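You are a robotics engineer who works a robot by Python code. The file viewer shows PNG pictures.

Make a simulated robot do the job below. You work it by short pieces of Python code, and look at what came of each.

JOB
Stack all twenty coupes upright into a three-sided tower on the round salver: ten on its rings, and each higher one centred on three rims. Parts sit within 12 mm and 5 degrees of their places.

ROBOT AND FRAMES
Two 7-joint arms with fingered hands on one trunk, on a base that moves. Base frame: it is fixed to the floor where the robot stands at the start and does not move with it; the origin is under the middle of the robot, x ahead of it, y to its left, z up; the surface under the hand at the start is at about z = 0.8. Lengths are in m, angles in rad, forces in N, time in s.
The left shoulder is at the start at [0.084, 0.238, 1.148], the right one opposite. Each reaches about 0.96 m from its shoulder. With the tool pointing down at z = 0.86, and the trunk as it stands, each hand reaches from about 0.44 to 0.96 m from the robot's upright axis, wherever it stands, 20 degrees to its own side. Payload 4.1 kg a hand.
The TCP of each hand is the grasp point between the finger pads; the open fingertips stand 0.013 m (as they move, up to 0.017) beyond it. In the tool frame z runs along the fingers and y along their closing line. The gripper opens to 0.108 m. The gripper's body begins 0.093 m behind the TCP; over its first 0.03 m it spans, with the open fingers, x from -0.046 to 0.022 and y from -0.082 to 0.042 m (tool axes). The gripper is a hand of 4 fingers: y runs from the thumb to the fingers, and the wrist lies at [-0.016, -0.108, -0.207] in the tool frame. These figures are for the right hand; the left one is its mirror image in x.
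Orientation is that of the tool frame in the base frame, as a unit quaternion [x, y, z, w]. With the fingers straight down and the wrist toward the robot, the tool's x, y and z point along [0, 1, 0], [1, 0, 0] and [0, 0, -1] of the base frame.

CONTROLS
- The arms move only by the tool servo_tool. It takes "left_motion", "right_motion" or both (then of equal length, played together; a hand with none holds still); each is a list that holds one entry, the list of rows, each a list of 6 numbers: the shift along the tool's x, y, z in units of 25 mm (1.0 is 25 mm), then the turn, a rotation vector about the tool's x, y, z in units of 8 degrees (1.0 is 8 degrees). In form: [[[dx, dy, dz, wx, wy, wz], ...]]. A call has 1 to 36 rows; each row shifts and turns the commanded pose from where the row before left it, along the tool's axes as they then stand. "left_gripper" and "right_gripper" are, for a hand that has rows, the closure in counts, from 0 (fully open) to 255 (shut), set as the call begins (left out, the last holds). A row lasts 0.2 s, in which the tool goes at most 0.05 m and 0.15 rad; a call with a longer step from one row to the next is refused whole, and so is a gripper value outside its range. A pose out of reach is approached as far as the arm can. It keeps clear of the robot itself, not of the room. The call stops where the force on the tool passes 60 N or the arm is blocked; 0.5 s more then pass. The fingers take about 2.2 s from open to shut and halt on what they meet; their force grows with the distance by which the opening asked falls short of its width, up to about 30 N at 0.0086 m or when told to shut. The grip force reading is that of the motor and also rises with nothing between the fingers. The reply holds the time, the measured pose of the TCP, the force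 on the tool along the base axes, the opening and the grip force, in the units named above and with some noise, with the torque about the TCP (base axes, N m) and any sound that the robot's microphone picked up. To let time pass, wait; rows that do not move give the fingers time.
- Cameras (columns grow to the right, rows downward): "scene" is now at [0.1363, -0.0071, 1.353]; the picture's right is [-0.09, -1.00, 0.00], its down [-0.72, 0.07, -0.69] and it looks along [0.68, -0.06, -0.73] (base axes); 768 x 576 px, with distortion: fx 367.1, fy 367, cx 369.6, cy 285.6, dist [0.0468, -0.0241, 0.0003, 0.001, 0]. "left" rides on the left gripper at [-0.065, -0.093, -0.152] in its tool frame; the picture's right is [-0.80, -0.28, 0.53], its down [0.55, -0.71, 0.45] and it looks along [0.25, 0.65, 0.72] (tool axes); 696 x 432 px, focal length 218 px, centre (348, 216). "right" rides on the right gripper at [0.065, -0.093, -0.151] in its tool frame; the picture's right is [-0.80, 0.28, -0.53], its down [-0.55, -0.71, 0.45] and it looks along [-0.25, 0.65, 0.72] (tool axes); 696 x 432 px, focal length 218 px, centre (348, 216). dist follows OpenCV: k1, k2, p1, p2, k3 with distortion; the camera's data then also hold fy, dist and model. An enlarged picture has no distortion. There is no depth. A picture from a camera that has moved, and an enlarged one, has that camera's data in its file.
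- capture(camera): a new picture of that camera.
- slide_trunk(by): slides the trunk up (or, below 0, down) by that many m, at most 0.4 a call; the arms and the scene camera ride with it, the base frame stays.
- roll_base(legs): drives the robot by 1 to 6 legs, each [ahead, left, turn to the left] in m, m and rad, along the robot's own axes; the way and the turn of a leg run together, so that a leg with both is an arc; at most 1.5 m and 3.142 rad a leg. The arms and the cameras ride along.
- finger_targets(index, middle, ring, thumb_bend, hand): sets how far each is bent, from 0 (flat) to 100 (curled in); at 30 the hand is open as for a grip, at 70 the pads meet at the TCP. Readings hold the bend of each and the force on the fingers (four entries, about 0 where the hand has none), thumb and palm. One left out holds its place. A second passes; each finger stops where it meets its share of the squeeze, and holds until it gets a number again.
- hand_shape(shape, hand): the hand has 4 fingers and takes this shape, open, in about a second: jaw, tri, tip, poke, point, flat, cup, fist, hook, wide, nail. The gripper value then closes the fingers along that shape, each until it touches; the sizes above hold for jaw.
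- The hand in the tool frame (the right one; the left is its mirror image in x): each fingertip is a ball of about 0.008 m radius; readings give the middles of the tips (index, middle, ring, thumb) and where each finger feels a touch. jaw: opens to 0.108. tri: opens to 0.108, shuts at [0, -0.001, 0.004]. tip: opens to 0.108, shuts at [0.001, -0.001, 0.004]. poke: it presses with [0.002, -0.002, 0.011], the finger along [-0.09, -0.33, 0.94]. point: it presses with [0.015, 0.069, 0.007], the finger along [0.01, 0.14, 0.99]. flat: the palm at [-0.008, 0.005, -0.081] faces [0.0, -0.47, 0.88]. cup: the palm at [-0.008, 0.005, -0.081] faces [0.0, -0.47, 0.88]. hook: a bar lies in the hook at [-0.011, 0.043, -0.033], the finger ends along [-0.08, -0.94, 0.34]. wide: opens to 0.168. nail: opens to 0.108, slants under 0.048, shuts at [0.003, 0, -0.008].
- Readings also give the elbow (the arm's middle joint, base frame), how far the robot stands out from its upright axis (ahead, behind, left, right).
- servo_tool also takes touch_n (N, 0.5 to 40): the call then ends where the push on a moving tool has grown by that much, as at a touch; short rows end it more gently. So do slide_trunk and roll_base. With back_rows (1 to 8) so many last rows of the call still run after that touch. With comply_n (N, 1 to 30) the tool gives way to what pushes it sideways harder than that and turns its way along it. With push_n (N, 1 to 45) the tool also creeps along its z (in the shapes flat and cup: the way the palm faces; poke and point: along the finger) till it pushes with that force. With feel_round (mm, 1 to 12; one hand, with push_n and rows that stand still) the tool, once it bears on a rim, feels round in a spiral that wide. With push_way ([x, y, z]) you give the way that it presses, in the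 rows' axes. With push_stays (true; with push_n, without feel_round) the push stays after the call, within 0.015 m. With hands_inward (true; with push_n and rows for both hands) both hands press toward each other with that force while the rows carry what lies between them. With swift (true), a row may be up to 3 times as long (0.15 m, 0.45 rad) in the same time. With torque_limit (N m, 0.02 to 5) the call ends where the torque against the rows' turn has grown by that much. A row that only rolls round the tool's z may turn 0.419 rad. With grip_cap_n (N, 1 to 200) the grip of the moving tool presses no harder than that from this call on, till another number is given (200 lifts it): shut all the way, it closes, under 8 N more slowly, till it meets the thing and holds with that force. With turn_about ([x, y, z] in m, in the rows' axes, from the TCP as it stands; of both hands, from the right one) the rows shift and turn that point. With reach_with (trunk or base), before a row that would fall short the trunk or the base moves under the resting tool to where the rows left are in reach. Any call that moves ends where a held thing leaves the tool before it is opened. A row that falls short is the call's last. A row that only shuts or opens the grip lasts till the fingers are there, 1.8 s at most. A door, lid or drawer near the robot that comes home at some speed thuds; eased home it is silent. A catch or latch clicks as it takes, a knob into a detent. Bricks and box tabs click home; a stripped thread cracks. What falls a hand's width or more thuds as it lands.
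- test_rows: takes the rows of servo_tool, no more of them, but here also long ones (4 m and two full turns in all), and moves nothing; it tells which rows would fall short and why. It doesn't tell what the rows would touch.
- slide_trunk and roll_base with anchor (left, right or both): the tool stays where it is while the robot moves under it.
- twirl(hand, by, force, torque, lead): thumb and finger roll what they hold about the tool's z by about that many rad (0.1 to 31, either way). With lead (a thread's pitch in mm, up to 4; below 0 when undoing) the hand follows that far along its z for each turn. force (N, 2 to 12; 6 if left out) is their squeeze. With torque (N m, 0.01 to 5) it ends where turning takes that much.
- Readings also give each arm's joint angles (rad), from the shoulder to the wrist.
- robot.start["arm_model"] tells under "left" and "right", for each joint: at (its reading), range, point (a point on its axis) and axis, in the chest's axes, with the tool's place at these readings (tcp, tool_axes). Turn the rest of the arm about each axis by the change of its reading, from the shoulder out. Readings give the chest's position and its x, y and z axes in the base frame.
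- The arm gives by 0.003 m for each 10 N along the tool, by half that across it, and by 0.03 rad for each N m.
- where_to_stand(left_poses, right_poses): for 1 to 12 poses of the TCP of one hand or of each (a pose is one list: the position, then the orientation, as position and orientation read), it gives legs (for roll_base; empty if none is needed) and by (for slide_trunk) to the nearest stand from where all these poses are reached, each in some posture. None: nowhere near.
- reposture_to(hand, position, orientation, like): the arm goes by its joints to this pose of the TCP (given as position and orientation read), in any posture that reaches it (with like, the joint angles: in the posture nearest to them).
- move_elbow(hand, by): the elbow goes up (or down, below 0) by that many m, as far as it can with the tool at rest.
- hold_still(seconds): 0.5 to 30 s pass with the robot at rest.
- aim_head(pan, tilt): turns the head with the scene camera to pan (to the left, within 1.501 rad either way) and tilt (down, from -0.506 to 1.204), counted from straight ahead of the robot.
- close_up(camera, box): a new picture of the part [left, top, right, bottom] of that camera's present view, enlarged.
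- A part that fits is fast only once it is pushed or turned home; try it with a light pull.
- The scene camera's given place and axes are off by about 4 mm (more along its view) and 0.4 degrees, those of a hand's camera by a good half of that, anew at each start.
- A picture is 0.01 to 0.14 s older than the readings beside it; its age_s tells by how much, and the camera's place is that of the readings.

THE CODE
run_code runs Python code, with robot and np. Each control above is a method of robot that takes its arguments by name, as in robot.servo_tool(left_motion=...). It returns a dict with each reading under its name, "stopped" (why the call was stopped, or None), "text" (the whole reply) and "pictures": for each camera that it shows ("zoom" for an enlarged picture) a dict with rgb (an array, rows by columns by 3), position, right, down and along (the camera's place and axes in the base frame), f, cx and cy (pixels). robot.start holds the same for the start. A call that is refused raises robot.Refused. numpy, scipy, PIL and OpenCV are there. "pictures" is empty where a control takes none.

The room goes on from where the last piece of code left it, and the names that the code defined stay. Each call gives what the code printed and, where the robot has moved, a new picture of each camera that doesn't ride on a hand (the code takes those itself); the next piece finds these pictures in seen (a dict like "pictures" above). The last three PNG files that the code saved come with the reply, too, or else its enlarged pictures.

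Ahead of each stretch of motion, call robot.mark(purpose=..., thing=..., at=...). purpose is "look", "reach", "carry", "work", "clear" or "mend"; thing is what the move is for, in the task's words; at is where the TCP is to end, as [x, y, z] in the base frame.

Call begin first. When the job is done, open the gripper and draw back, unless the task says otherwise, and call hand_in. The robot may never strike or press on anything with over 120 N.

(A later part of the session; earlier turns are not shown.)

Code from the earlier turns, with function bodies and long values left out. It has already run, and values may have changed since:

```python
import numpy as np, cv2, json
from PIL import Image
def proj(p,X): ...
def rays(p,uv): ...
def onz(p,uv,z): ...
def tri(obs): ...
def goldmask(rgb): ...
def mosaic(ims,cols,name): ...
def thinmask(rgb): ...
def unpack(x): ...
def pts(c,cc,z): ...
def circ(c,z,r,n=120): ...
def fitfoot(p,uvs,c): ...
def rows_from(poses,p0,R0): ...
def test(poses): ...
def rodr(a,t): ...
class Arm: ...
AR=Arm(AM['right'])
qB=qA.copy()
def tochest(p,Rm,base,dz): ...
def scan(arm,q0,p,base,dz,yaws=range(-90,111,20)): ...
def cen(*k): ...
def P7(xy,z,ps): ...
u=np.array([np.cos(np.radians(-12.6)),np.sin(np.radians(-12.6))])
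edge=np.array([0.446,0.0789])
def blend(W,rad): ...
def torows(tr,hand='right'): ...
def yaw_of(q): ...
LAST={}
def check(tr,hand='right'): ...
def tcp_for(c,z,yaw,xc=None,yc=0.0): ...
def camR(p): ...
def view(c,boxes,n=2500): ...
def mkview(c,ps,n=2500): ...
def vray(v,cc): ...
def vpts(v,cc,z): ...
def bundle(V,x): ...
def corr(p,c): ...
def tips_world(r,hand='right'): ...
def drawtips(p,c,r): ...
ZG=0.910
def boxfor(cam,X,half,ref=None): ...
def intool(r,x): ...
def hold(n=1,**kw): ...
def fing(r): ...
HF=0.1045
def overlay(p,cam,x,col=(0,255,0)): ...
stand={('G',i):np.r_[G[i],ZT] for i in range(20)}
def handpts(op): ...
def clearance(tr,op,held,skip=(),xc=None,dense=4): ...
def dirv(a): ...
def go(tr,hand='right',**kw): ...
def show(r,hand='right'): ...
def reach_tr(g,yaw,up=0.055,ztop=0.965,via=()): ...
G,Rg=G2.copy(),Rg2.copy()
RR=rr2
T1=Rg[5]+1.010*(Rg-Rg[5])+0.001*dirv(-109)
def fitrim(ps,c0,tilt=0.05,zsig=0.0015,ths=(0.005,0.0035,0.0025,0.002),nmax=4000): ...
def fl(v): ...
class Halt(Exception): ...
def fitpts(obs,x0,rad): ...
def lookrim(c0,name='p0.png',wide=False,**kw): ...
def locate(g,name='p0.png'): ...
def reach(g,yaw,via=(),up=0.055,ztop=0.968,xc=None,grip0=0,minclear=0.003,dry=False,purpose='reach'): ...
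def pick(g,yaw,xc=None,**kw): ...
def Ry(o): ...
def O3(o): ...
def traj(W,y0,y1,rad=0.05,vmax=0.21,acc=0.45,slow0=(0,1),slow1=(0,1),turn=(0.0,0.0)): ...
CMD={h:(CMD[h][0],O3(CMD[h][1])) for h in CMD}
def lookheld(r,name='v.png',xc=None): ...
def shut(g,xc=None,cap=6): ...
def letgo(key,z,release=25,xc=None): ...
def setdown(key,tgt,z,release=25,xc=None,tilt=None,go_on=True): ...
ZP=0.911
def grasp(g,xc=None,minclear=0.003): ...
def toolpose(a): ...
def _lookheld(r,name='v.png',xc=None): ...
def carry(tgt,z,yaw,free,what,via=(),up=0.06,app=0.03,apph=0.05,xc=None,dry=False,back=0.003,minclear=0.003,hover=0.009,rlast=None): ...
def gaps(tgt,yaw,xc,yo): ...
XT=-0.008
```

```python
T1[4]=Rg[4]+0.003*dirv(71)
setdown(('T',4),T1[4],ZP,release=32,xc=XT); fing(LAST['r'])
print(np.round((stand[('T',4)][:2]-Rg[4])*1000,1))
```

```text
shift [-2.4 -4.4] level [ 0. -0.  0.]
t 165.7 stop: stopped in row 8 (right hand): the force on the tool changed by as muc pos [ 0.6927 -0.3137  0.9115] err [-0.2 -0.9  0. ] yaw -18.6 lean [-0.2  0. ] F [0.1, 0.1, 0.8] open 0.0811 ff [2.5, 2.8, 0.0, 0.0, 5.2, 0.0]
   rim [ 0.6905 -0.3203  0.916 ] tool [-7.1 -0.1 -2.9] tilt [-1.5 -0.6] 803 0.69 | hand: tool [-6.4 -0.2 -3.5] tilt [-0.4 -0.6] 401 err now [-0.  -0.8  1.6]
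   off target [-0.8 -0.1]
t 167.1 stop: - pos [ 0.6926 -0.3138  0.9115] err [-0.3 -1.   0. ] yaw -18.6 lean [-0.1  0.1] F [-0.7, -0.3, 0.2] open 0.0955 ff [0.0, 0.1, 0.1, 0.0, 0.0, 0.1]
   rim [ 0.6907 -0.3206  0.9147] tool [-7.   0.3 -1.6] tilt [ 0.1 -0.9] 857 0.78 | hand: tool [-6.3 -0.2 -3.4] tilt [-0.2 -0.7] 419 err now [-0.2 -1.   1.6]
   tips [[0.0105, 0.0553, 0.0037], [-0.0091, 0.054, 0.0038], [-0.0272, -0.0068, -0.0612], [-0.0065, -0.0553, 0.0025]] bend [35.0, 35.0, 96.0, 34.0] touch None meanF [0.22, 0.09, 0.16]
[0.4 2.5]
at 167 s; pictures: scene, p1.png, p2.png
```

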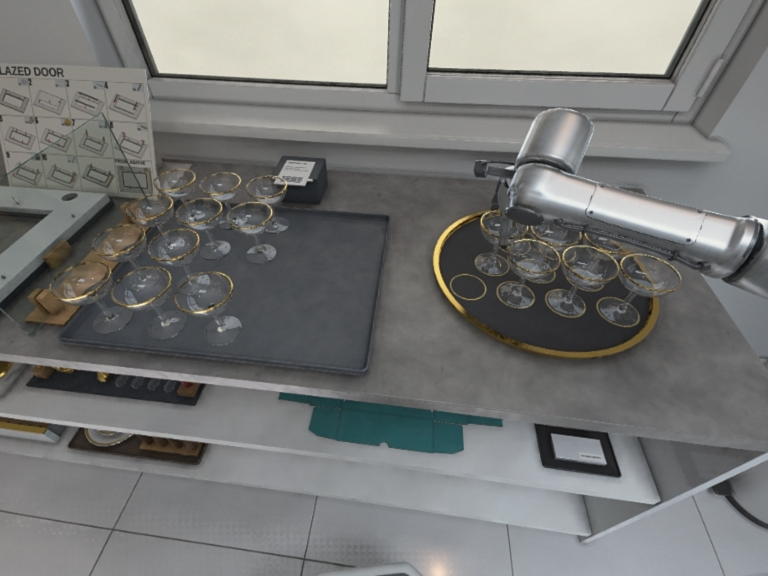

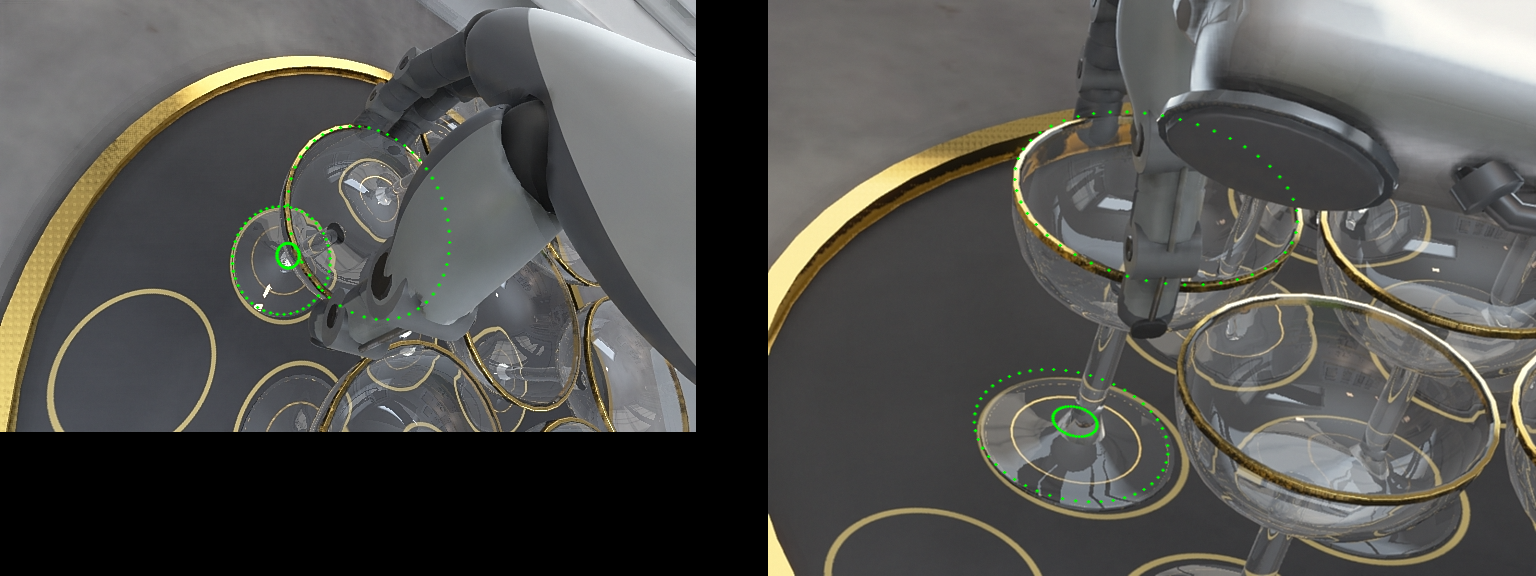

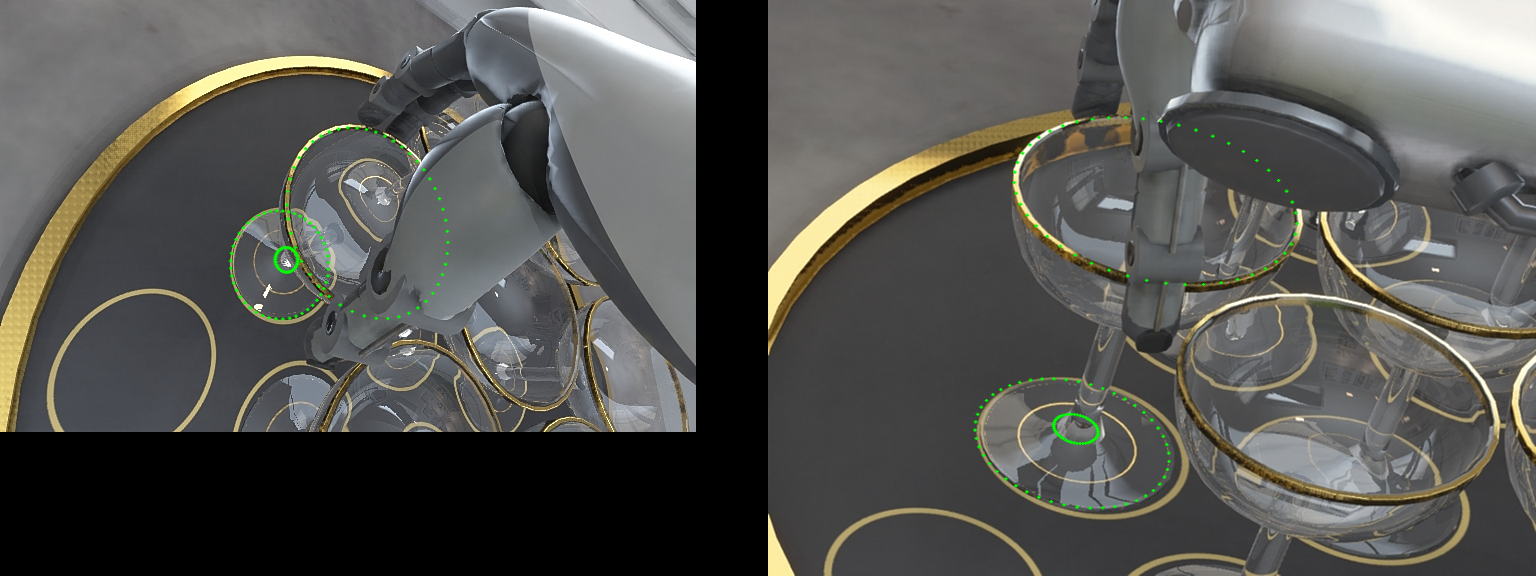

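```python
p,o=CMD['right']
r=go(traj([p,p+[0,0,0.03]],o,o,vmax=0.08,slow0=(0.012,0.04)))
reach(2,24,up=0,via=[tuple(p+[-0.01,0.06,0.058])])
grasp(2)
carry(T1[0],ZP,13,101,'coupe to the last corner ring')
setdown(('T',0),T1[0],ZP)
```

```text
t 168.2 stop: - pos [ 0.6929 -0.3141  0.9426] err [ 0.  -1.3  1.1] yaw -18.6 lean [-0.1  0.1] F [-0.4, 0.1, 0.7] open 0.0955 ff [0.0, 0.1, 0.0, 0.0, 0.0, 0.0]
REACH 2 17 every row is in reach hand 16.8 mm (('T', 7), 0, 1)
t 172.2 stop: - pos [0.5641 0.2262 0.9416] err [-1.1  0.1  0.6] yaw 24.2 lean [-0.  -0.3] F [0.6, 0.4, -0.3] open 0.1043 ff [0.0, 0.1, 0.1, 0.0, 0.0, 0.1]
   coupe 2 at [0.5664 0.2225] moved mm [-0.  -0.9] 4916 0.71
   down hand 7.6 mm (('G', 2), 5, 2)
t 174.0 stop: - pos [0.5654 0.2246 0.9116] err [ 0.2 -1.1  1.6] yaw 24.2 lean [-0.  -0.3] F [0.6, -0.3, -1.2] open 0.1043 ff [0.1, 0.0, 0.0, 0.0, 0.0, 0.0]
   rim [0.5638 0.2214 0.9152] tool [-0.9 -1.7 -3.1] tilt [ 1.9 -0.4] 820 0.58 | hand: tool [-1.  -1.6 -3.2] tilt [ 1.4 -0.1] 820 err now [-0.2 -2.7  2.1]
t 175.7 stop: - pos [0.565  0.2253 0.9119] err [-0.2 -0.4  1.9] yaw 24.2 lean [-0.  -0.3] F [-0.2, -0.1, -0.7] open 0.0828 ff [2.7, 2.8, 0.0, 0.1, 5.4, 0.0]
   rim [0.5644 0.2219 0.9152] tool [-0.9 -1.1 -3.5] tilt [ 0.7 -0.2] 856 0.58 | hand: tool [-0.9 -1.  -3.5] tilt [ 0.4 -0.1] 856 err now [-0.2 -2.6  1.7]
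CARRY 19 every row is in reach hand 19.7 mm (('G', 3), 0, 3) | glass 7.1 mm (('T', 4), 18)
   on the way: hand 19.7 mm (('G', 3), 0, 3) | glass 17.3 mm (('G', 3), 0)
t 180.0 stop: - pos [ 0.6266 -0.2467  0.9227] err [-1.4 -1.6  2.7] yaw 12.9 lean [0. 0.] F [0.4, -1.0, -1.7] open 0.0833 ff [2.4, 3.3, 0.0, 0.1, 5.5, 0.0]
   rim [ 0.627  -0.2473  0.9239] tool [-0.9 -0.5 -2. ] tilt [-0.9 -1.1] 1108 0.88 | hand: tool [-2.7 -3.4 -3. ] tilt [2.5 3. ] 488 err now [-0.8 -1.2  1.9]
   shift [ 1.  -4.5] level [ 0. -0.  0.]
t 182.2 stop: stopped in row 8 (right hand): the force on the tool changed by as muc pos [ 0.629  -0.2507  0.9149] err [ 0.  -1.1  0. ] yaw 12.9 lean [-0.1 -0.1] F [1.1, 0.2, -0.5] open 0.0803 ff [2.8, 3.0, 0.0, 0.0, 5.5, 0.1]
Traceback (most recent call last):
  File "code38", line 7, in <module>
    setdown(('T',0),T1[0],ZP)
    ~~~~~~~^^^^^^^^^^^^^^^^^^
  File "code30", line 28, in setdown
    if not r['stopped'] or abs(zt_-z)>0.0032: raise Halt('touch height %.4f'%zt_)
                                              ^^^^^^^^^^^^^^^^^^^^^^^^^^^^^^^^^^^
Halt: touch height 0.9149
at 182 s; pictures: scene, p0.png, p1.png
```

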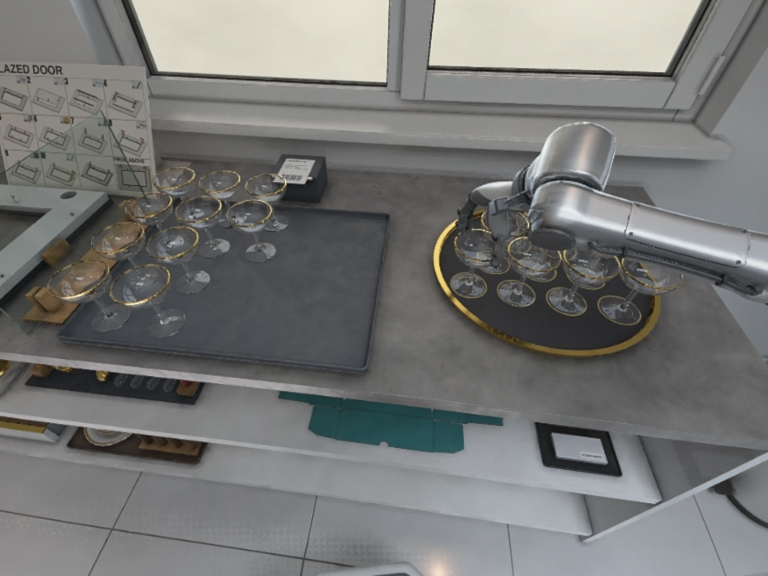

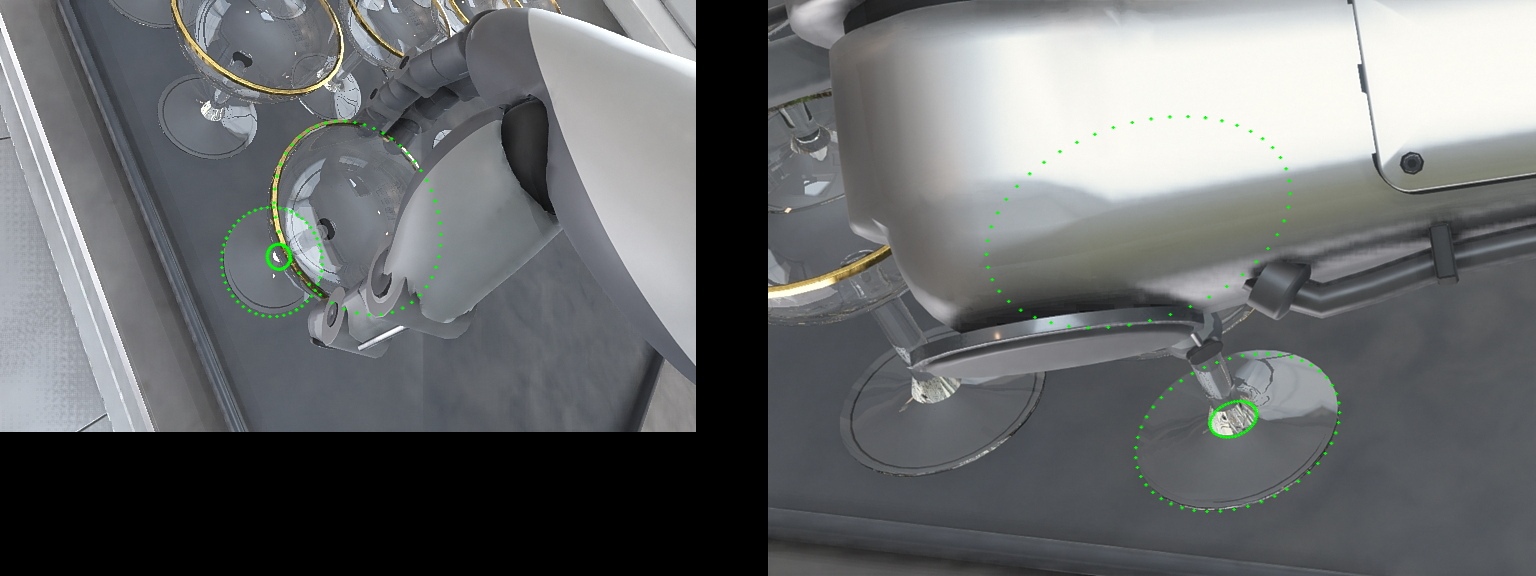

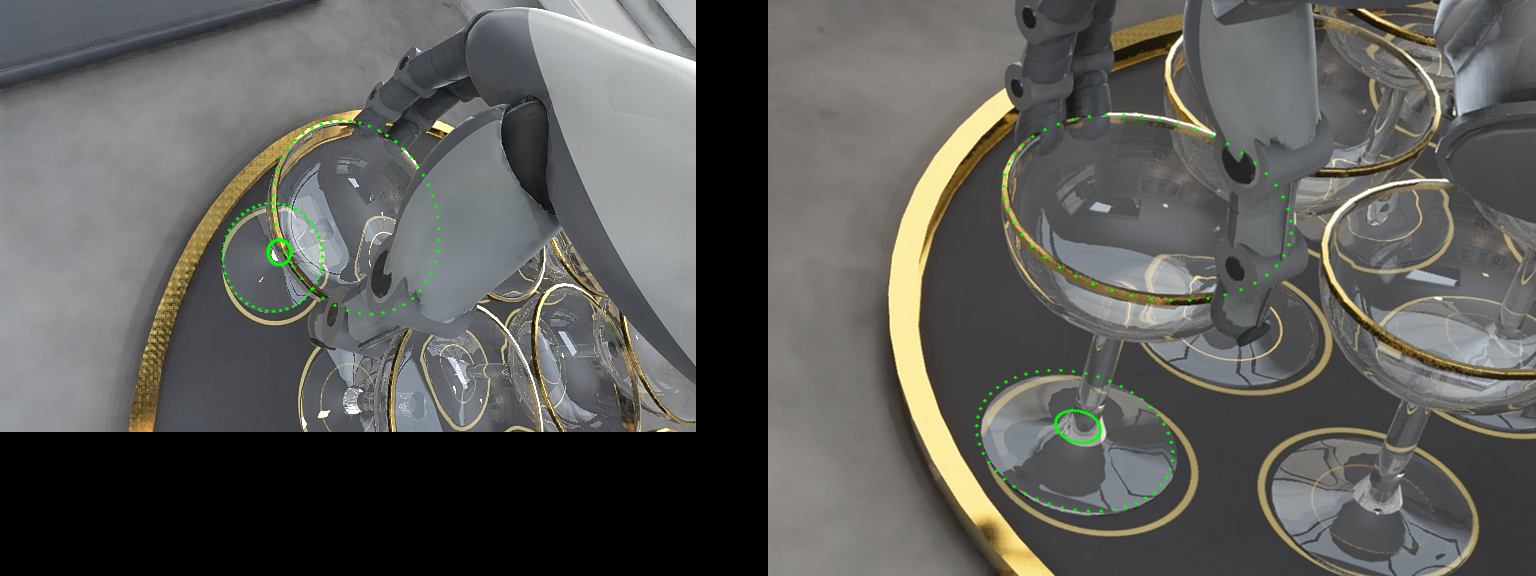

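```python
x,n=lookheld(LAST['r'],'p1.png'); print(np.round((x[:2]-Rg[0])*1000,1))
b=robot.close_up(camera='scene',box=[435,255,515,315])['pictures']['zoom']; Image.fromarray(b['rgb']).save('b.png')
```

```text
rim [ 0.6298 -0.2527  0.9138] tool [-1.2  0.3 -0.6] tilt [-0.1 -0.3] 1072 0.85 | hand: tool [-2.9 -3.2 -2.9] tilt [3.1 4.1] 553 err now [ 0.3 -2.  -1.7]
[-0.3  0.6]
at 182 s; pictures: p1.png, b.png
```

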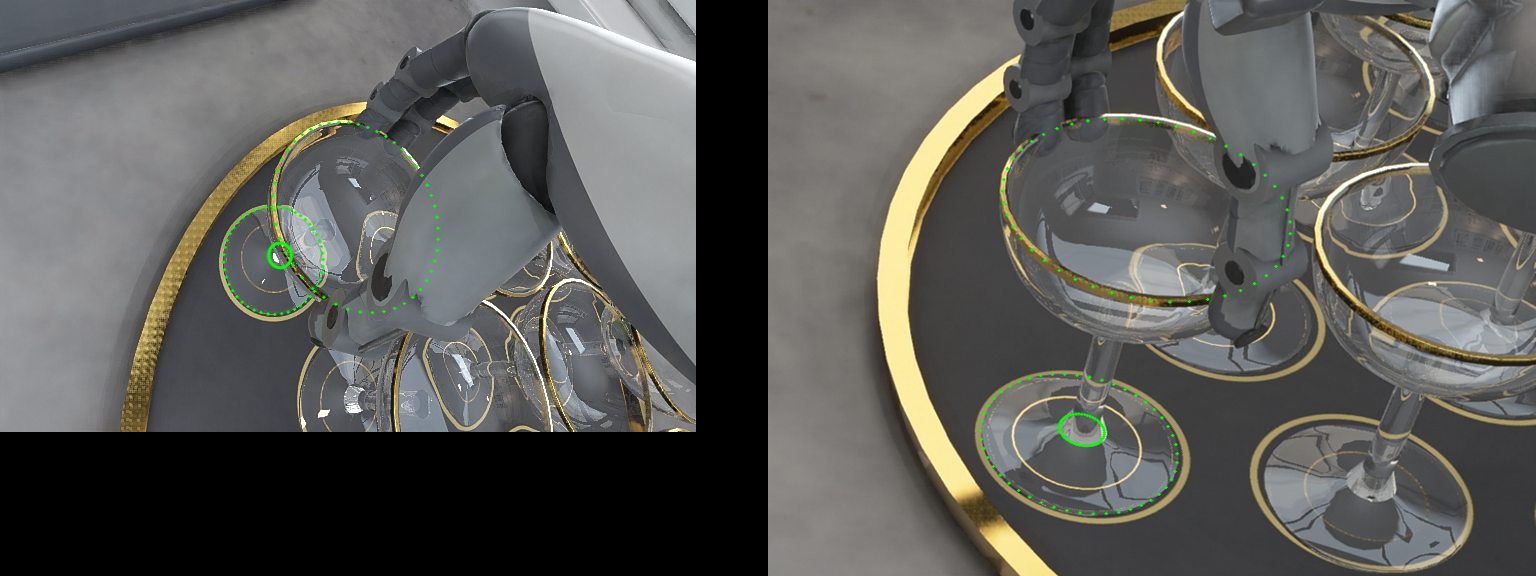

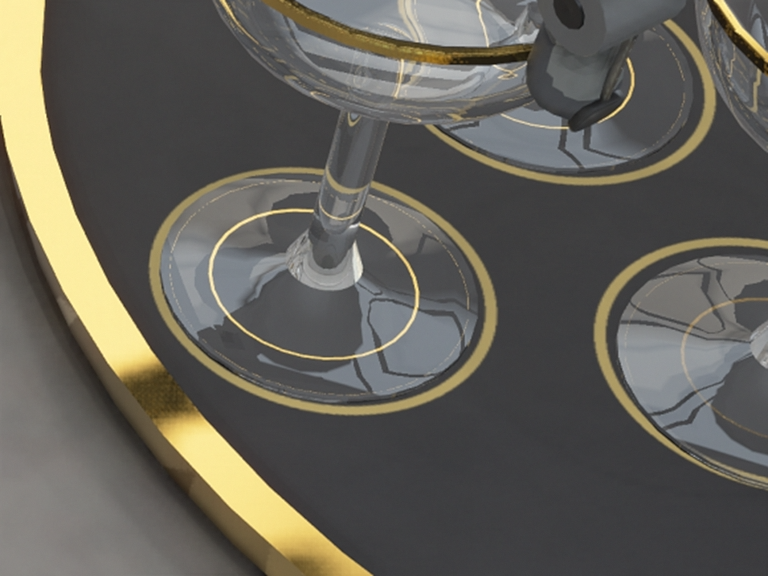

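```python
letgo(('T',0),ZP)
p,o=CMD['right']; e=np.array([0.62,-0.22,0.99])
robot.mark(purpose='clear',thing='bottom layer',at=fl(e))
r=go(traj([p,p+[0,0,0.05],e],o,16,rad=0.03,slow0=(0.012,0.07),turn=(0.03,0)),right_gripper=0)
qn=np.array(r['right_joint angles']); print(qn,r['stands out'],r['trunk travel left (down, up)'])
def cen(*k): return Rg[list(k)].mean(0)
L2=np.array([cen(7,8,9),cen(4,5,7),cen(5,6,8),cen(0,1,4),cen(1,2,5),cen(2,3,6)]); L3=np.array([L2[[0,1,2]].mean(0),L2[[1,3,4]].mean(0),L2[[2,4,5]].mean(0)]); L4=L3.mean(0)
need=[(np.r_[G[g],z],22) for g,z in ((19,0.91),(19,1.05),(18,0.91),(3,0.91),(3,1.05),(4,0.91),(12,0.91))]+[(np.r_[L2[k],1.02],y) for k,y in ((0,-20),(2,-42),(1,13),(4,68),(5,-47),(3,13))]+[(np.r_[L3[2],1.14],-42),(np.r_[L3[1],1.14],13),(np.r_[L4,1.28],-25)]
for base in [(0.10,0.22,0),(0.11,0.24,0),(0.12,0.26,0),(0.11,0.22,0.06)]:
  for dz in (0.05,0.1,0.15):
    print(base,dz,'edge %.3f'%((edge-np.array(base[:2]))@u),''.join(scan(AR,qB,p,base,dz,[y]) for p,y in need))
robot.mark(purpose='look',thing='floor to the left, before driving',at=fl(e))
r=robot.aim_head(pan=1.25,tilt=0.75)
```

```text
t 183.8 stop: - pos [ 0.6282 -0.2498  0.9143] err [-0.8 -0.2 -0.6] yaw 12.9 lean [0. 0.] F [0.1, 0.8, 0.7] open 0.0965 ff [0.0, 0.0, 0.0, 0.0, 0.1, 0.0]
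   rim [ 0.629  -0.2516  0.9144] tool [-1.1 -0.2 -0.4] tilt [-0.1 -0.6] 1081 0.8 | hand: tool [-2.3 -2.8 -2.9] tilt [2.4 3.8] 494 err now [-0.1 -0.8 -0.9]
t 185.5 stop: - pos [ 0.62   -0.2213  0.9873] err [ 0.  -1.3 -2.7] yaw 15.8 lean [ 0.  -0.2] F [-0.2, -0.6, 0.3] open 0.1077 ff [0.0, 0.0, 0.0, 0.1, 0.1, 0.1]
[ 0.972  1.147 -0.792  2.217  1.016 -1.368  0.948] [0.704, 0.289, 0.693, 0.609] [-0.65, 0.29]
(0.1, 0.22, 0) 0.05 edge 0.368   0.44  0.53  0.78  0.33  0.25  0.62  0.65  0.96  0.76  0.84  0.52  0.52  0.48  0.57  0.68  0.53
(0.1, 0.22, 0) 0.1 edge 0.368   0.32  0.52  0.74  0.40  0.26  0.58  0.71  1.04  0.77  0.84  0.58  0.57  0.48  0.57  0.69  0.64
(0.1, 0.22, 0) 0.15 edge 0.368    --   0.48  0.68  0.49  0.29  0.54  0.79  1.09  0.80  0.86  0.63  0.62  0.50  0.57  0.66  0.73
(0.11, 0.24, 0) 0.05 edge 0.363   0.55  0.63  0.84  0.26  0.18  0.56  0.59  0.98  0.79  0.87  0.49  0.50  0.51  0.53  0.62  0.54
(0.11, 0.24, 0) 0.1 edge 0.363   0.50  0.61  0.80  0.34  0.19  0.63  0.65  1.06  0.80  0.87  0.55  0.56  0.51  0.54  0.63  0.67
(0.11, 0.24, 0) 0.15 edge 0.363   0.40  0.58  0.75  0.43  0.22  0.59  0.73  1.12  0.83  0.89  0.60  0.65  0.53  0.57  0.67  0.68
(0.12, 0.26, 0) 0.05 edge 0.358   0.63  0.71  0.89  0.20  0.11  0.49  0.54  0.99  0.81  0.91  0.46  0.49  0.54  0.51  0.59  0.55
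(0.12, 0.26, 0) 0.1 edge 0.358   0.58  0.69  0.85  0.27  0.13  0.55  0.60  1.08  0.83  0.91  0.52  0.54  0.54  0.52  0.59  0.70
(0.12, 0.26, 0) 0.15 edge 0.358   0.52  0.66  0.80  0.37  0.16  0.63  0.68  1.15  0.86  0.93  0.57  0.63  0.55  0.55  0.63  0.63
(0.11, 0.22, 0.06) 0.05 edge 0.359   0.60  0.68  0.88  0.26  0.18  0.57  0.56  0.98  0.66  0.79  0.54  0.42  0.42  0.44  0.50  0.59
(0.11, 0.22, 0.06) 0.1 edge 0.359   0.55  0.66  0.84  0.33  0.19  0.64  0.62  1.00  0.72  0.79  0.60  0.47  0.43  0.44  0.50  0.55
(0.11, 0.22, 0.06) 0.15 edge 0.359   0.47  0.63  0.79  0.43  0.22  0.60  0.70  1.02  0.75  0.80  0.65  0.55  0.46  0.47  0.53  0.51
at 187 s; pictures: scene, p2.png
```

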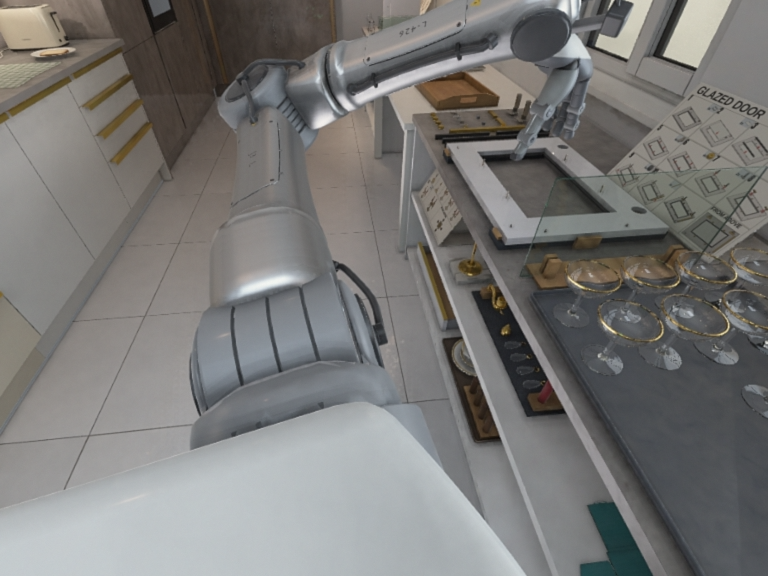

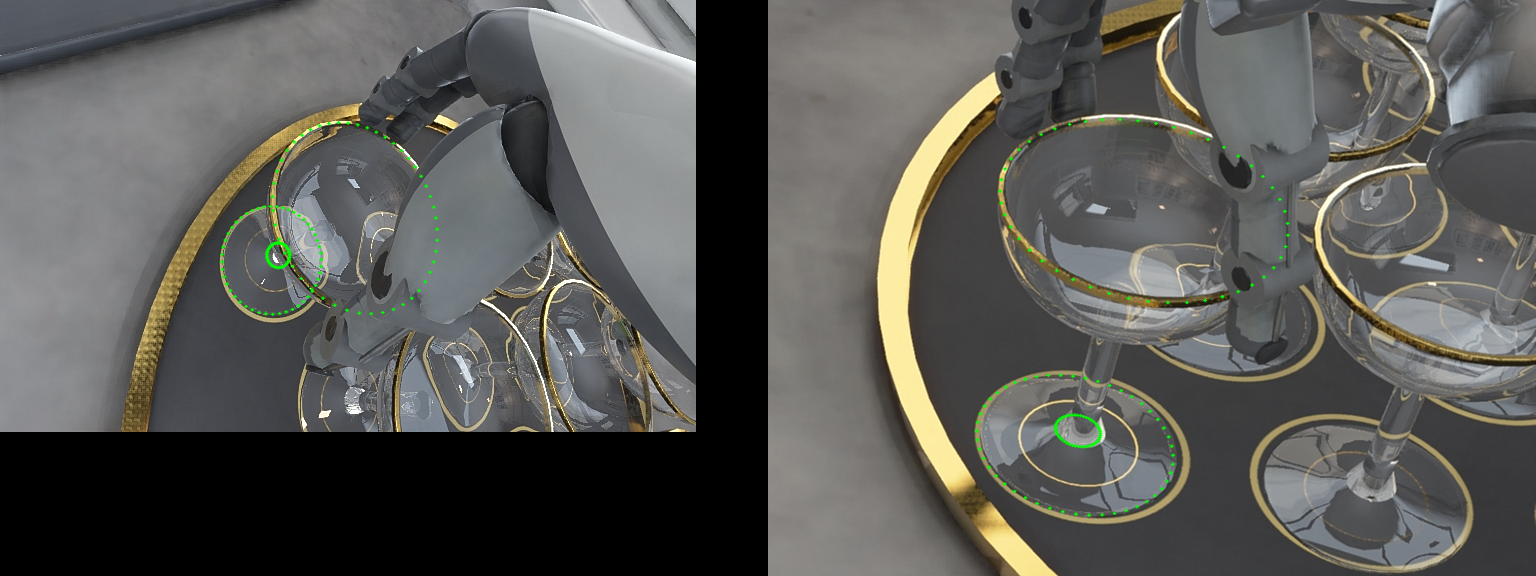

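```python
robot.mark(purpose='reach',thing='next coupe on the tray, from a stand further left',at=fl(tcp_for(G[17],ZG,22)))
r=robot.slide_trunk(by=0.10); print(r['stopped'],r['right_position'],r['left_position'])
r=robot.roll_base(legs=[[0.103,0.235,0.0]]); print(r['stopped'],r['robot x, y, heading'],r['right_position'],r['right_orientation'],r['left_position'])
r=robot.aim_head(pan=-0.48,tilt=0.72); print(r['text'])
p=r['pictures'] 
sc=robot.capture(camera='scene')['pictures']['scene']; q=corr(sc,'scene'); im=np.ascontiguousarray(sc['rgb'].copy())
for k,o in stand.items():
    for uv in proj(q,circ(o,o[2]+0.1073,RR,30)): cv2.circle(im,(int(uv[0]),int(uv[1])),0,(0,255,0),-1)
Image.fromarray(cv2.resize(im,None,fx=2,fy=2,interpolation=cv2.INTER_CUBIC)).save('v.png')
print(proj(q,np.r_[L4,1.24]))
```

```text
None [0.6184, -0.2205, 1.0874] [0.4984, 0.5198, 1.2304]
None [0.1037, 0.2276, 0.004] [0.7224, 0.0134, 1.0881] [0.602, 0.799, 0.0, 0.001] [0.5994, 0.7538, 1.2319]
time: 193.8
left_position: [0.5999, 0.7538, 1.2318]
left_orientation: [0.536, 0.844, -0.001, 0.0]
left_contact_force: [0.0, 0.6, 0.1]
left_wrist_torque: [0.0, -0.02, 0.01]
left_opening: 0.1078
left_gripper_force: 0.2
left_shape: jaw
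left_bend: [30.0, 30.0, 30.0, 30.0]
left_finger forces: [0.0, 0.0, 0.0, 0.0, 0.1, 0.0]
left_fingertips: [[-0.008, 0.0599, 0.0035], [0.0103, 0.0619, 0.0044], [0.028, 0.0623, -0.0002], [0.0076, -0.06, 0.0019]]
left_joint angles: [0.15, 1.63, 0.351, 2.182, 1.333, -1.627, 1.037]
left_elbow: [0.2169, 0.8497, 1.2804]
right_position: [0.7228, 0.0133, 1.0878]
right_orientation: [0.602, 0.799, -0.001, 0.001]
right_contact_force: [0.7, -0.6, -0.3]
right_wrist_torque: [-0.01, 0.02, 0.0]
right_opening: 0.1077
right_gripper_force: 0.1
right_shape: tri
right_bend: [31.0, 30.0, 95.0, 26.0]
right_finger forces: [0.0, 0.0, 0.0, 0.0, 0.1, 0.0]
right_fingertips: [[0.0103, 0.0588, 0.005], [-0.0097, 0.062, 0.0039], [-0.0265, -0.0079, -0.0597], [-0.0065, -0.0608, 0.003]]
right_joint angles: [0.984, 1.155, -0.803, 2.22, 1.023, -1.361, 0.953]
right_elbow: [0.4307, -0.3017, 1.2063]
trunk travel left (down, up): [-0.748, 0.192]
robot x, y, heading: [0.1037, 0.2275, 0.004]
stands out: [0.703, 0.289, 0.693, 0.61]
chest position: [0.1071, 0.233, 1.2413]
chest axes: [[1.0, 0.0028, -0.0032], [-0.0028, 1.0, -0.0007], [0.0032, 0.0007, 1.0]]
head pan, tilt: [-0.482, 0.721]
[[568.3504 124.2915]]
at 194 s; pictures: scene, v.png
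```

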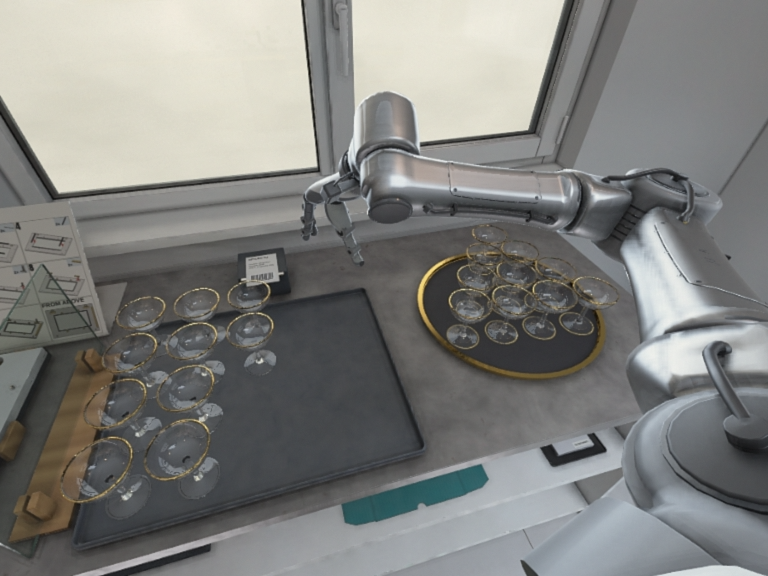

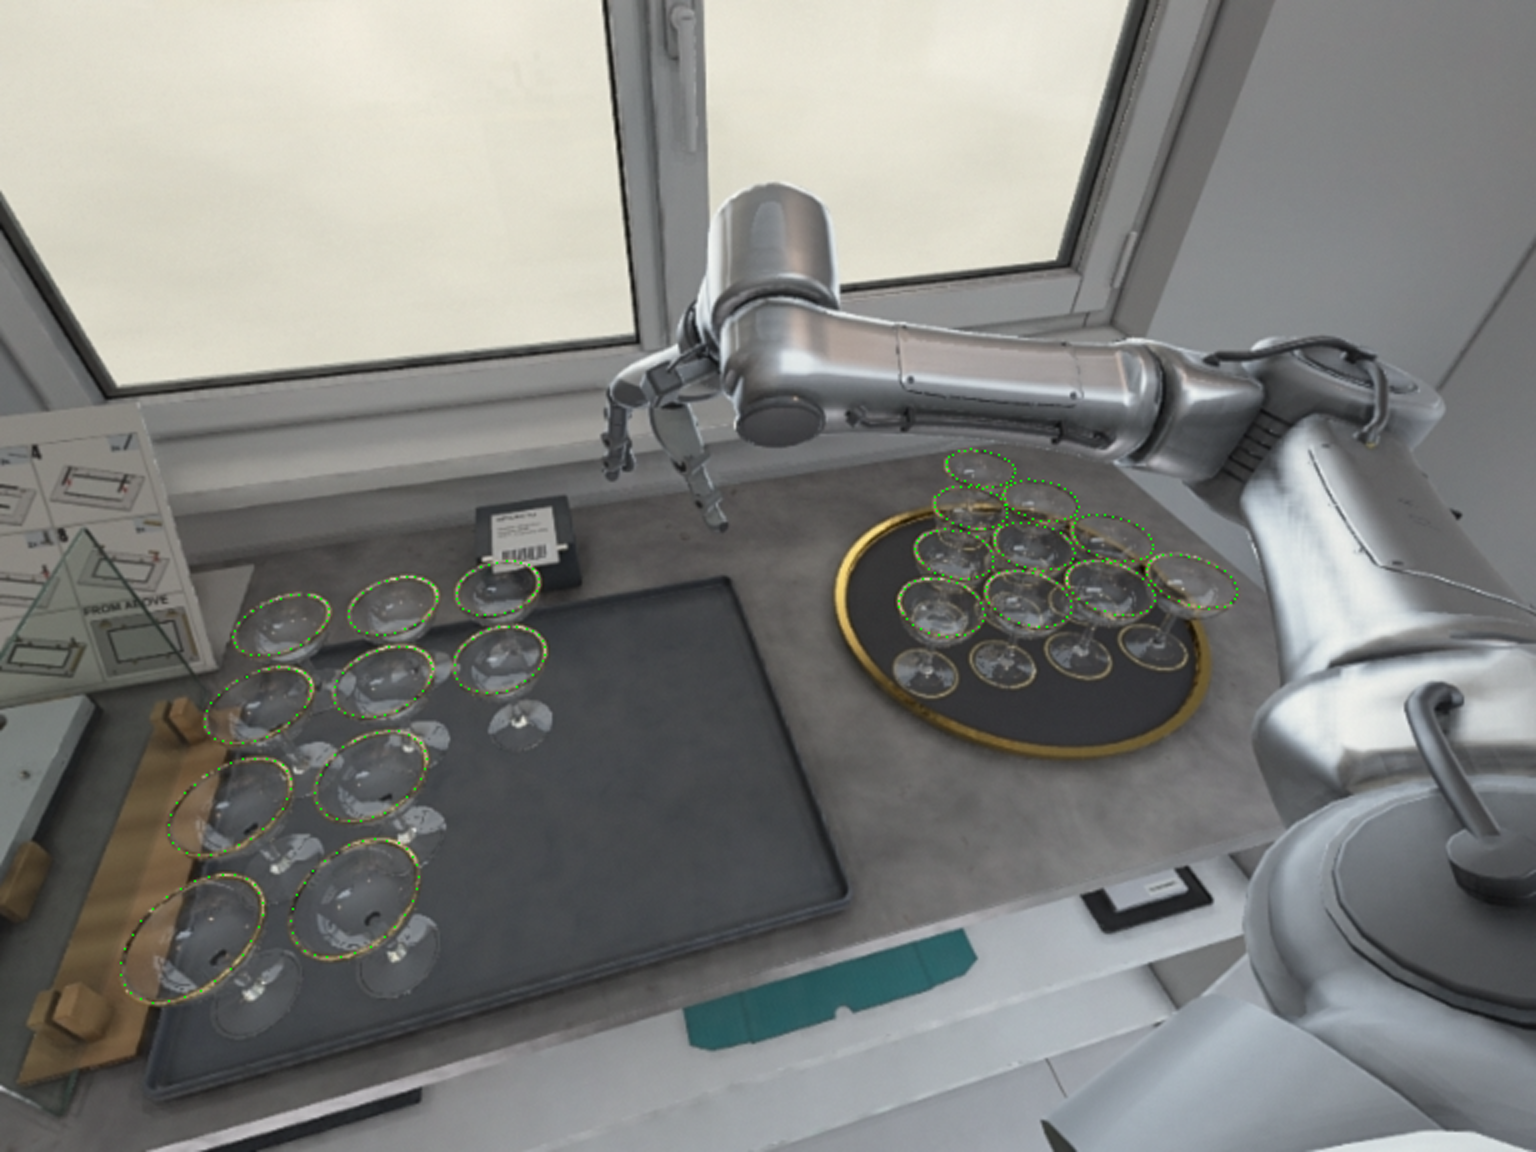

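```python
y_,l_=yaw_of(r['right_orientation']); CMD['right']=(np.array([0.7226,0.0134,1.088]),O3(16.15)); print(y_,l_)
zA=robot.close_up(camera='scene',box=[435,210,630,350])['pictures']['zoom']
zB=robot.close_up(camera='scene',box=[50,270,300,400])['pictures']['zoom']
zC=robot.close_up(camera='scene',box=[50,360,260,520])['pictures']['zoom']
hA=robot.close_up(camera='right',box=[0,0,348,216])['pictures']['zoom']
def meas(ps,o,ztop=0.1073):
    x,n,s=fitrim(ps,np.r_[o[:2],o[2]+ztop],tilt=1e-4,zsig=1e-5,ths=(0.004,0.003,0.002),nmax=30000); return x[:2],n,s
for k,o in stand.items():
    if k[0]=='T':
        o[2]=0.808; c,n,s=meas([(zA,'scene')],o,0.1065); print(k,'vs stand',np.round((c-o[:2])*1000,1),'vs ring',np.round((c-Rg[k[1]])*1000,1),n,round(s,2))
    else:
        c,n,s=meas([(zB,'scene'),(zC,'scene')],o); c2,n2,s2=meas([(hA,'right')],o); print(k,np.round((c-o[:2])*1000,1),n,'hand',np.round((c2-o[:2])*1000,1),n2)
Image.fromarray(cv2.resize(zA['rgb'],None,fx=2,fy=2,interpolation=cv2.INTER_CUBIC)).save('v.png')
```

```text
16.00817290893309 [ 0.0226 -0.1604]
('G', 3) [0.4 0.7] 3687 hand [0.8 0. ] 653
('G', 4) [0.  0.4] 2823 hand [0. 0.] 0
('G', 8) [0.4 0.7] 3709 hand [0.5 0.1] 1398
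('G', 9) [-0.   0.5] 3036 hand [-0.2  0.1] 760
('G', 12) [0.5 0.7] 821 hand [0.6 0. ] 552
('G', 13) [0.7 0.6] 865 hand [0.7 0. ] 665
('G', 14) [0.6 0.7] 1964 hand [1.5 0. ] 654
('G', 17) [0.6 0.8] 540 hand [0.3 0.1] 431
('G', 18) [0.9 0.9] 602 hand [0.9 0.3] 392
('G', 19) [1.1 0.8] 704 hand [1.  0.2] 394
('T', 9) vs stand [0.8 0.1] vs ring [ 1.8 -2.3] 535 0.69
('T', 8) vs stand [0.3 0.4] vs ring [ 1.7 -1. ] 747 0.79
('T', 7) vs stand [0.4 0.5] vs ring [ 0.7 -2.7] 737 0.72
('T', 5) vs stand [0.5 0.3] vs ring [0.  0.4] 756 0.65
('T', 6) vs stand [-0.1  1.3] vs ring [-0.6 -2.1] 892 0.8
('T', 2) vs stand [-0.7  1.9] vs ring [-0.7 -1.1] 1144 0.77
('T', 3) vs stand [-0.3  0.4] vs ring [-2.5 -0.4] 1251 0.81
('T', 1) vs stand [-1.2  0.7] vs ring [-3.8  0.2] 1019 0.74
('T', 4) vs stand [ 0.2 -0.4] vs ring [0.5 2.1] 824 0.66
('T', 0) vs stand [0.3 0.3] vs ring [-0.9  2.1] 1287 0.8
at 194 s; pictures: v.png
```

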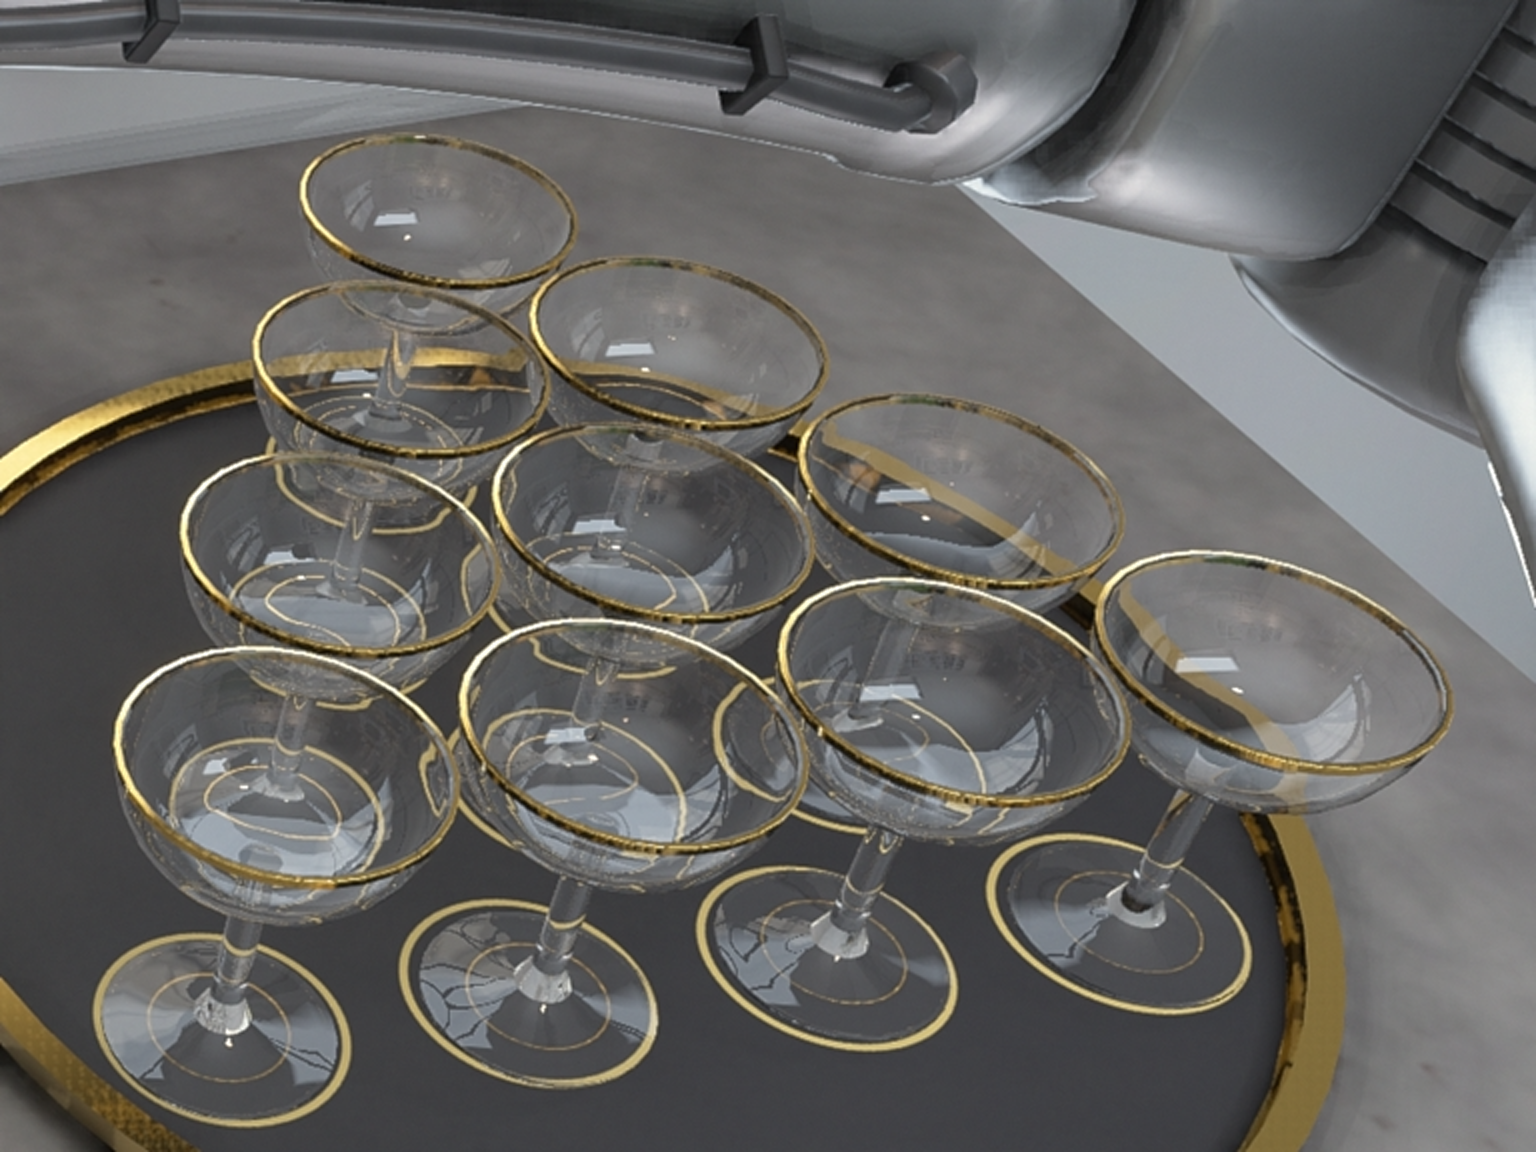

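```python
for k,o in stand.items():
    if k[0]=='T':
        c,n,s=meas([(zA,'scene')],o,0.1065); o[:2]=(o[:2]+c-[0.0003,0.0004])/2
def cs(t,*k): return np.mean([stand[(t,i)][:2] for i in k],0)
T2=np.array([cs('T',7,8,9),cs('T',4,5,7),cs('T',5,6,8),cs('T',0,1,4),cs('T',1,2,5),cs('T',2,3,6)])
T2=T2.mean(0)+1.006*(T2-T2.mean(0))
dd=np.linalg.norm(T2[:,None]-T2[None],axis=2); print(np.round(dd[(dd>0)&(dd<0.11)]*1000,1)); print(np.round((T2-L2)*1000,1).T)
def survey(name=None):
    ks=[k for k in stand if k[0]!='G']; X=np.vstack([circ(stand[k],stand[k][2]+0.107,0.05,12) for k in ks]+[circ(Rg[5],0.808,0.2,12)])
    z=robot.close_up(camera='scene',box=boxfor('scene',X,3))['pictures']['zoom']; s=''
    for k in ks:
        c,n,sd=meas([(z,'scene')],stand[k],0.1065)
        s+=' %s%d:'%k+('(%.0f,%.0f)'%tuple((c-stand[k][:2])*1000) if n>250 else '?')
    print('   tower',s)
    if name: Image.fromarray(z['rgb']).save(name)
    return z
def setdown(key,tgt,z,release=25,xc=None,tilt=None,go_on=True):
    p,o=CMD['right']; x=LAST['x']; nn=x[3:] if tilt is None else np.array(tilt)
    lev=np.degrees(np.hypot(*nn))>2.0
    do=np.r_[0,np.degrees(nn[1]),-np.degrees(nn[0])]*(1.0 if lev else 0.0)
    d=tgt-(x[:2]-(0 if lev else 0.3)*nn*HF); print('   shift',np.round(d*1000,1),'level',np.round(do,1))
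    if np.linalg.norm(d)>0.009: raise Halt('large shift')
    zz=[p[2]-0.0015,p[2]-0.003,p[2]-0.0045]+list(np.arange(p[2]-0.0058,z-0.007,-0.0012))
    tr=[(np.r_[p[:2]+d*min(1,(i+1)/3),q],o+do*min(1,(i+1)/3)) for i,q in enumerate(zz)]
    r=go(tr,touch_n=1.2); zt_=r['right_position'][2]
    if not r['stopped'] or abs(zt_-z)>0.004: raise Halt('touch height %.4f'%zt_)
    x,n=lookheld(r,'p1.png',xc); print('   off target',np.round((x[:2]-tgt)*1000,1))
    if np.linalg.norm(x[:2]-tgt)>0.004 or np.degrees(np.hypot(*x[3:]))>2.8 or abs(x[2]-z-0.0028)>0.003: raise Halt('set pose')
    if go_on: return letgo(key,z,release,xc)
def letgo(key,z,release=25,xc=None):
    robot.mark(purpose='clear',thing='coupe just set down',at=fl(CMD['right'][0]+[0,0,0.05]))
    r=hold(1,right_gripper=release)
    x,n=lookheld(r,'p2.png',xc); stand[key]=np.r_[x[:2],z-0.103]; return x
Z2=ZP+0.108; Z3=Z2+0.108; Z4=Z3+0.108
reach(17,20,up=0,ztop=0.985); survey(); grasp(17)
carry(T2[0],Z2,-18,100,'coupe to the second layer',via=[(0.83,-0.10,1.07)],app=0.02,apph=0.045,back=0.0,hover=0.01)
```

```text
[94.7 93.4 94.7 93.4 94.8 94.2 93.4 93.4 94.  94.1 94.8 94.4 94.2 94.  94.4 93.5 94.1 93.5]
[[ 1.6  0.3  0.2 -1.5 -1.7 -1.7]
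 [-2.6 -0.1 -1.7  1.8 -0.7 -2.4]]
REACH 17 10 every row is in reach hand 19.3 mm (('G', 17), 9, 0)
t 196.4 stop: - pos [0.8737 0.1544 0.938 ] err [-1.9 -1.7 -3. ] yaw 20.0 lean [-0.  -0.3] F [-0.2, -0.5, -0.1] open 0.1077 ff [0.1, 0.0, 0.1, 0.0, 0.1, 0.0]
   tower  T9:? T8:(0,1) T7:? T5:? T6:(0,1) T2:? T3:(0,0) T1:? T4:? T0:(0,1)
   coupe 17 at [0.8759 0.153 ] moved mm [-0.7 -0.3] 2509 0.84
   down hand 7.6 mm (('G', 17), 5, 2)
t 198.2 stop: - pos [0.8754 0.1553 0.91  ] err [ 0.2 -0.7  0. ] yaw 20.0 lean [-0.  -0.3] F [0.0, -0.2, 0.5] open 0.1077 ff [0.1, 0.0, 0.0, 0.1, 0.0, 0.0]
   rim [0.8771 0.1535 0.9132] tool [-1.4  0.6 -3.6] tilt [-0.6 -0.1] 1449 0.64 | hand: tool [-1.7 -0.3 -3.7] tilt [-0.1 -0.8] 690 err now [ 0.9 -1.4 -0.4]
t 200.3 stop: - pos [0.8757 0.1551 0.9095] err [ 0.5 -0.9 -0.5] yaw 20.0 lean [ 0.1 -0.3] F [-0.6, -0.8, 0.7] open 0.0864 ff [0.0, 4.3, 0.0, 0.0, 4.1, 0.0]
t 200.8 stop: - pos [0.8757 0.1551 0.9095] err [ 0.5 -0.9 -0.5] yaw 20.0 lean [ 0.1 -0.3] F [0.7, 0.5, -0.9] open 0.0845 ff [0.0, 4.9, 0.0, 0.0, 4.8, 0.0]
   rim [0.8776 0.1546 0.9134] tool [-0.3  1.3 -4.2] tilt [-0.2  0.5] 1346 0.6 | hand: tool [-0.7  0.8 -3.6] tilt [ 0.1 -0.5] 581 err now [ 1.  -1.6 -0.8]
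   tips [[0.0088, 0.054, 0.0046], [-0.009, 0.0471, 0.0037], [-0.0274, -0.0055, -0.0709], [-0.0054, -0.048, 0.0038]] bend [35.0, 41.0, 100.0, 41.0] touch [None, [-0.008, 0.0411, 0.0018], None, [-0.0043, -0.0428, -0.0037]] meanF [-0.17, 0.31, 0.26]
Traceback (most recent call last):
  File "code43", line 36, in <module>
    reach(17,20,up=0,ztop=0.985); survey(); grasp(17)
                                            ~~~~~^^^^
  File "code31", line 26, in grasp
    return shut(g,xc)
  File "code30", line 12, in shut
    if f[4]<3 or min(f[0],f[1])<0.8 or not 0.075<r['right_opening']<0.089 or np.degrees(np.hypot(*x[3:]))>3: fing(r); raise Halt('grip')
                                                                                                                      ^^^^^^^^^^^^^^^^^^
Halt: grip
at 201 s; pictures: scene, p0.png
```

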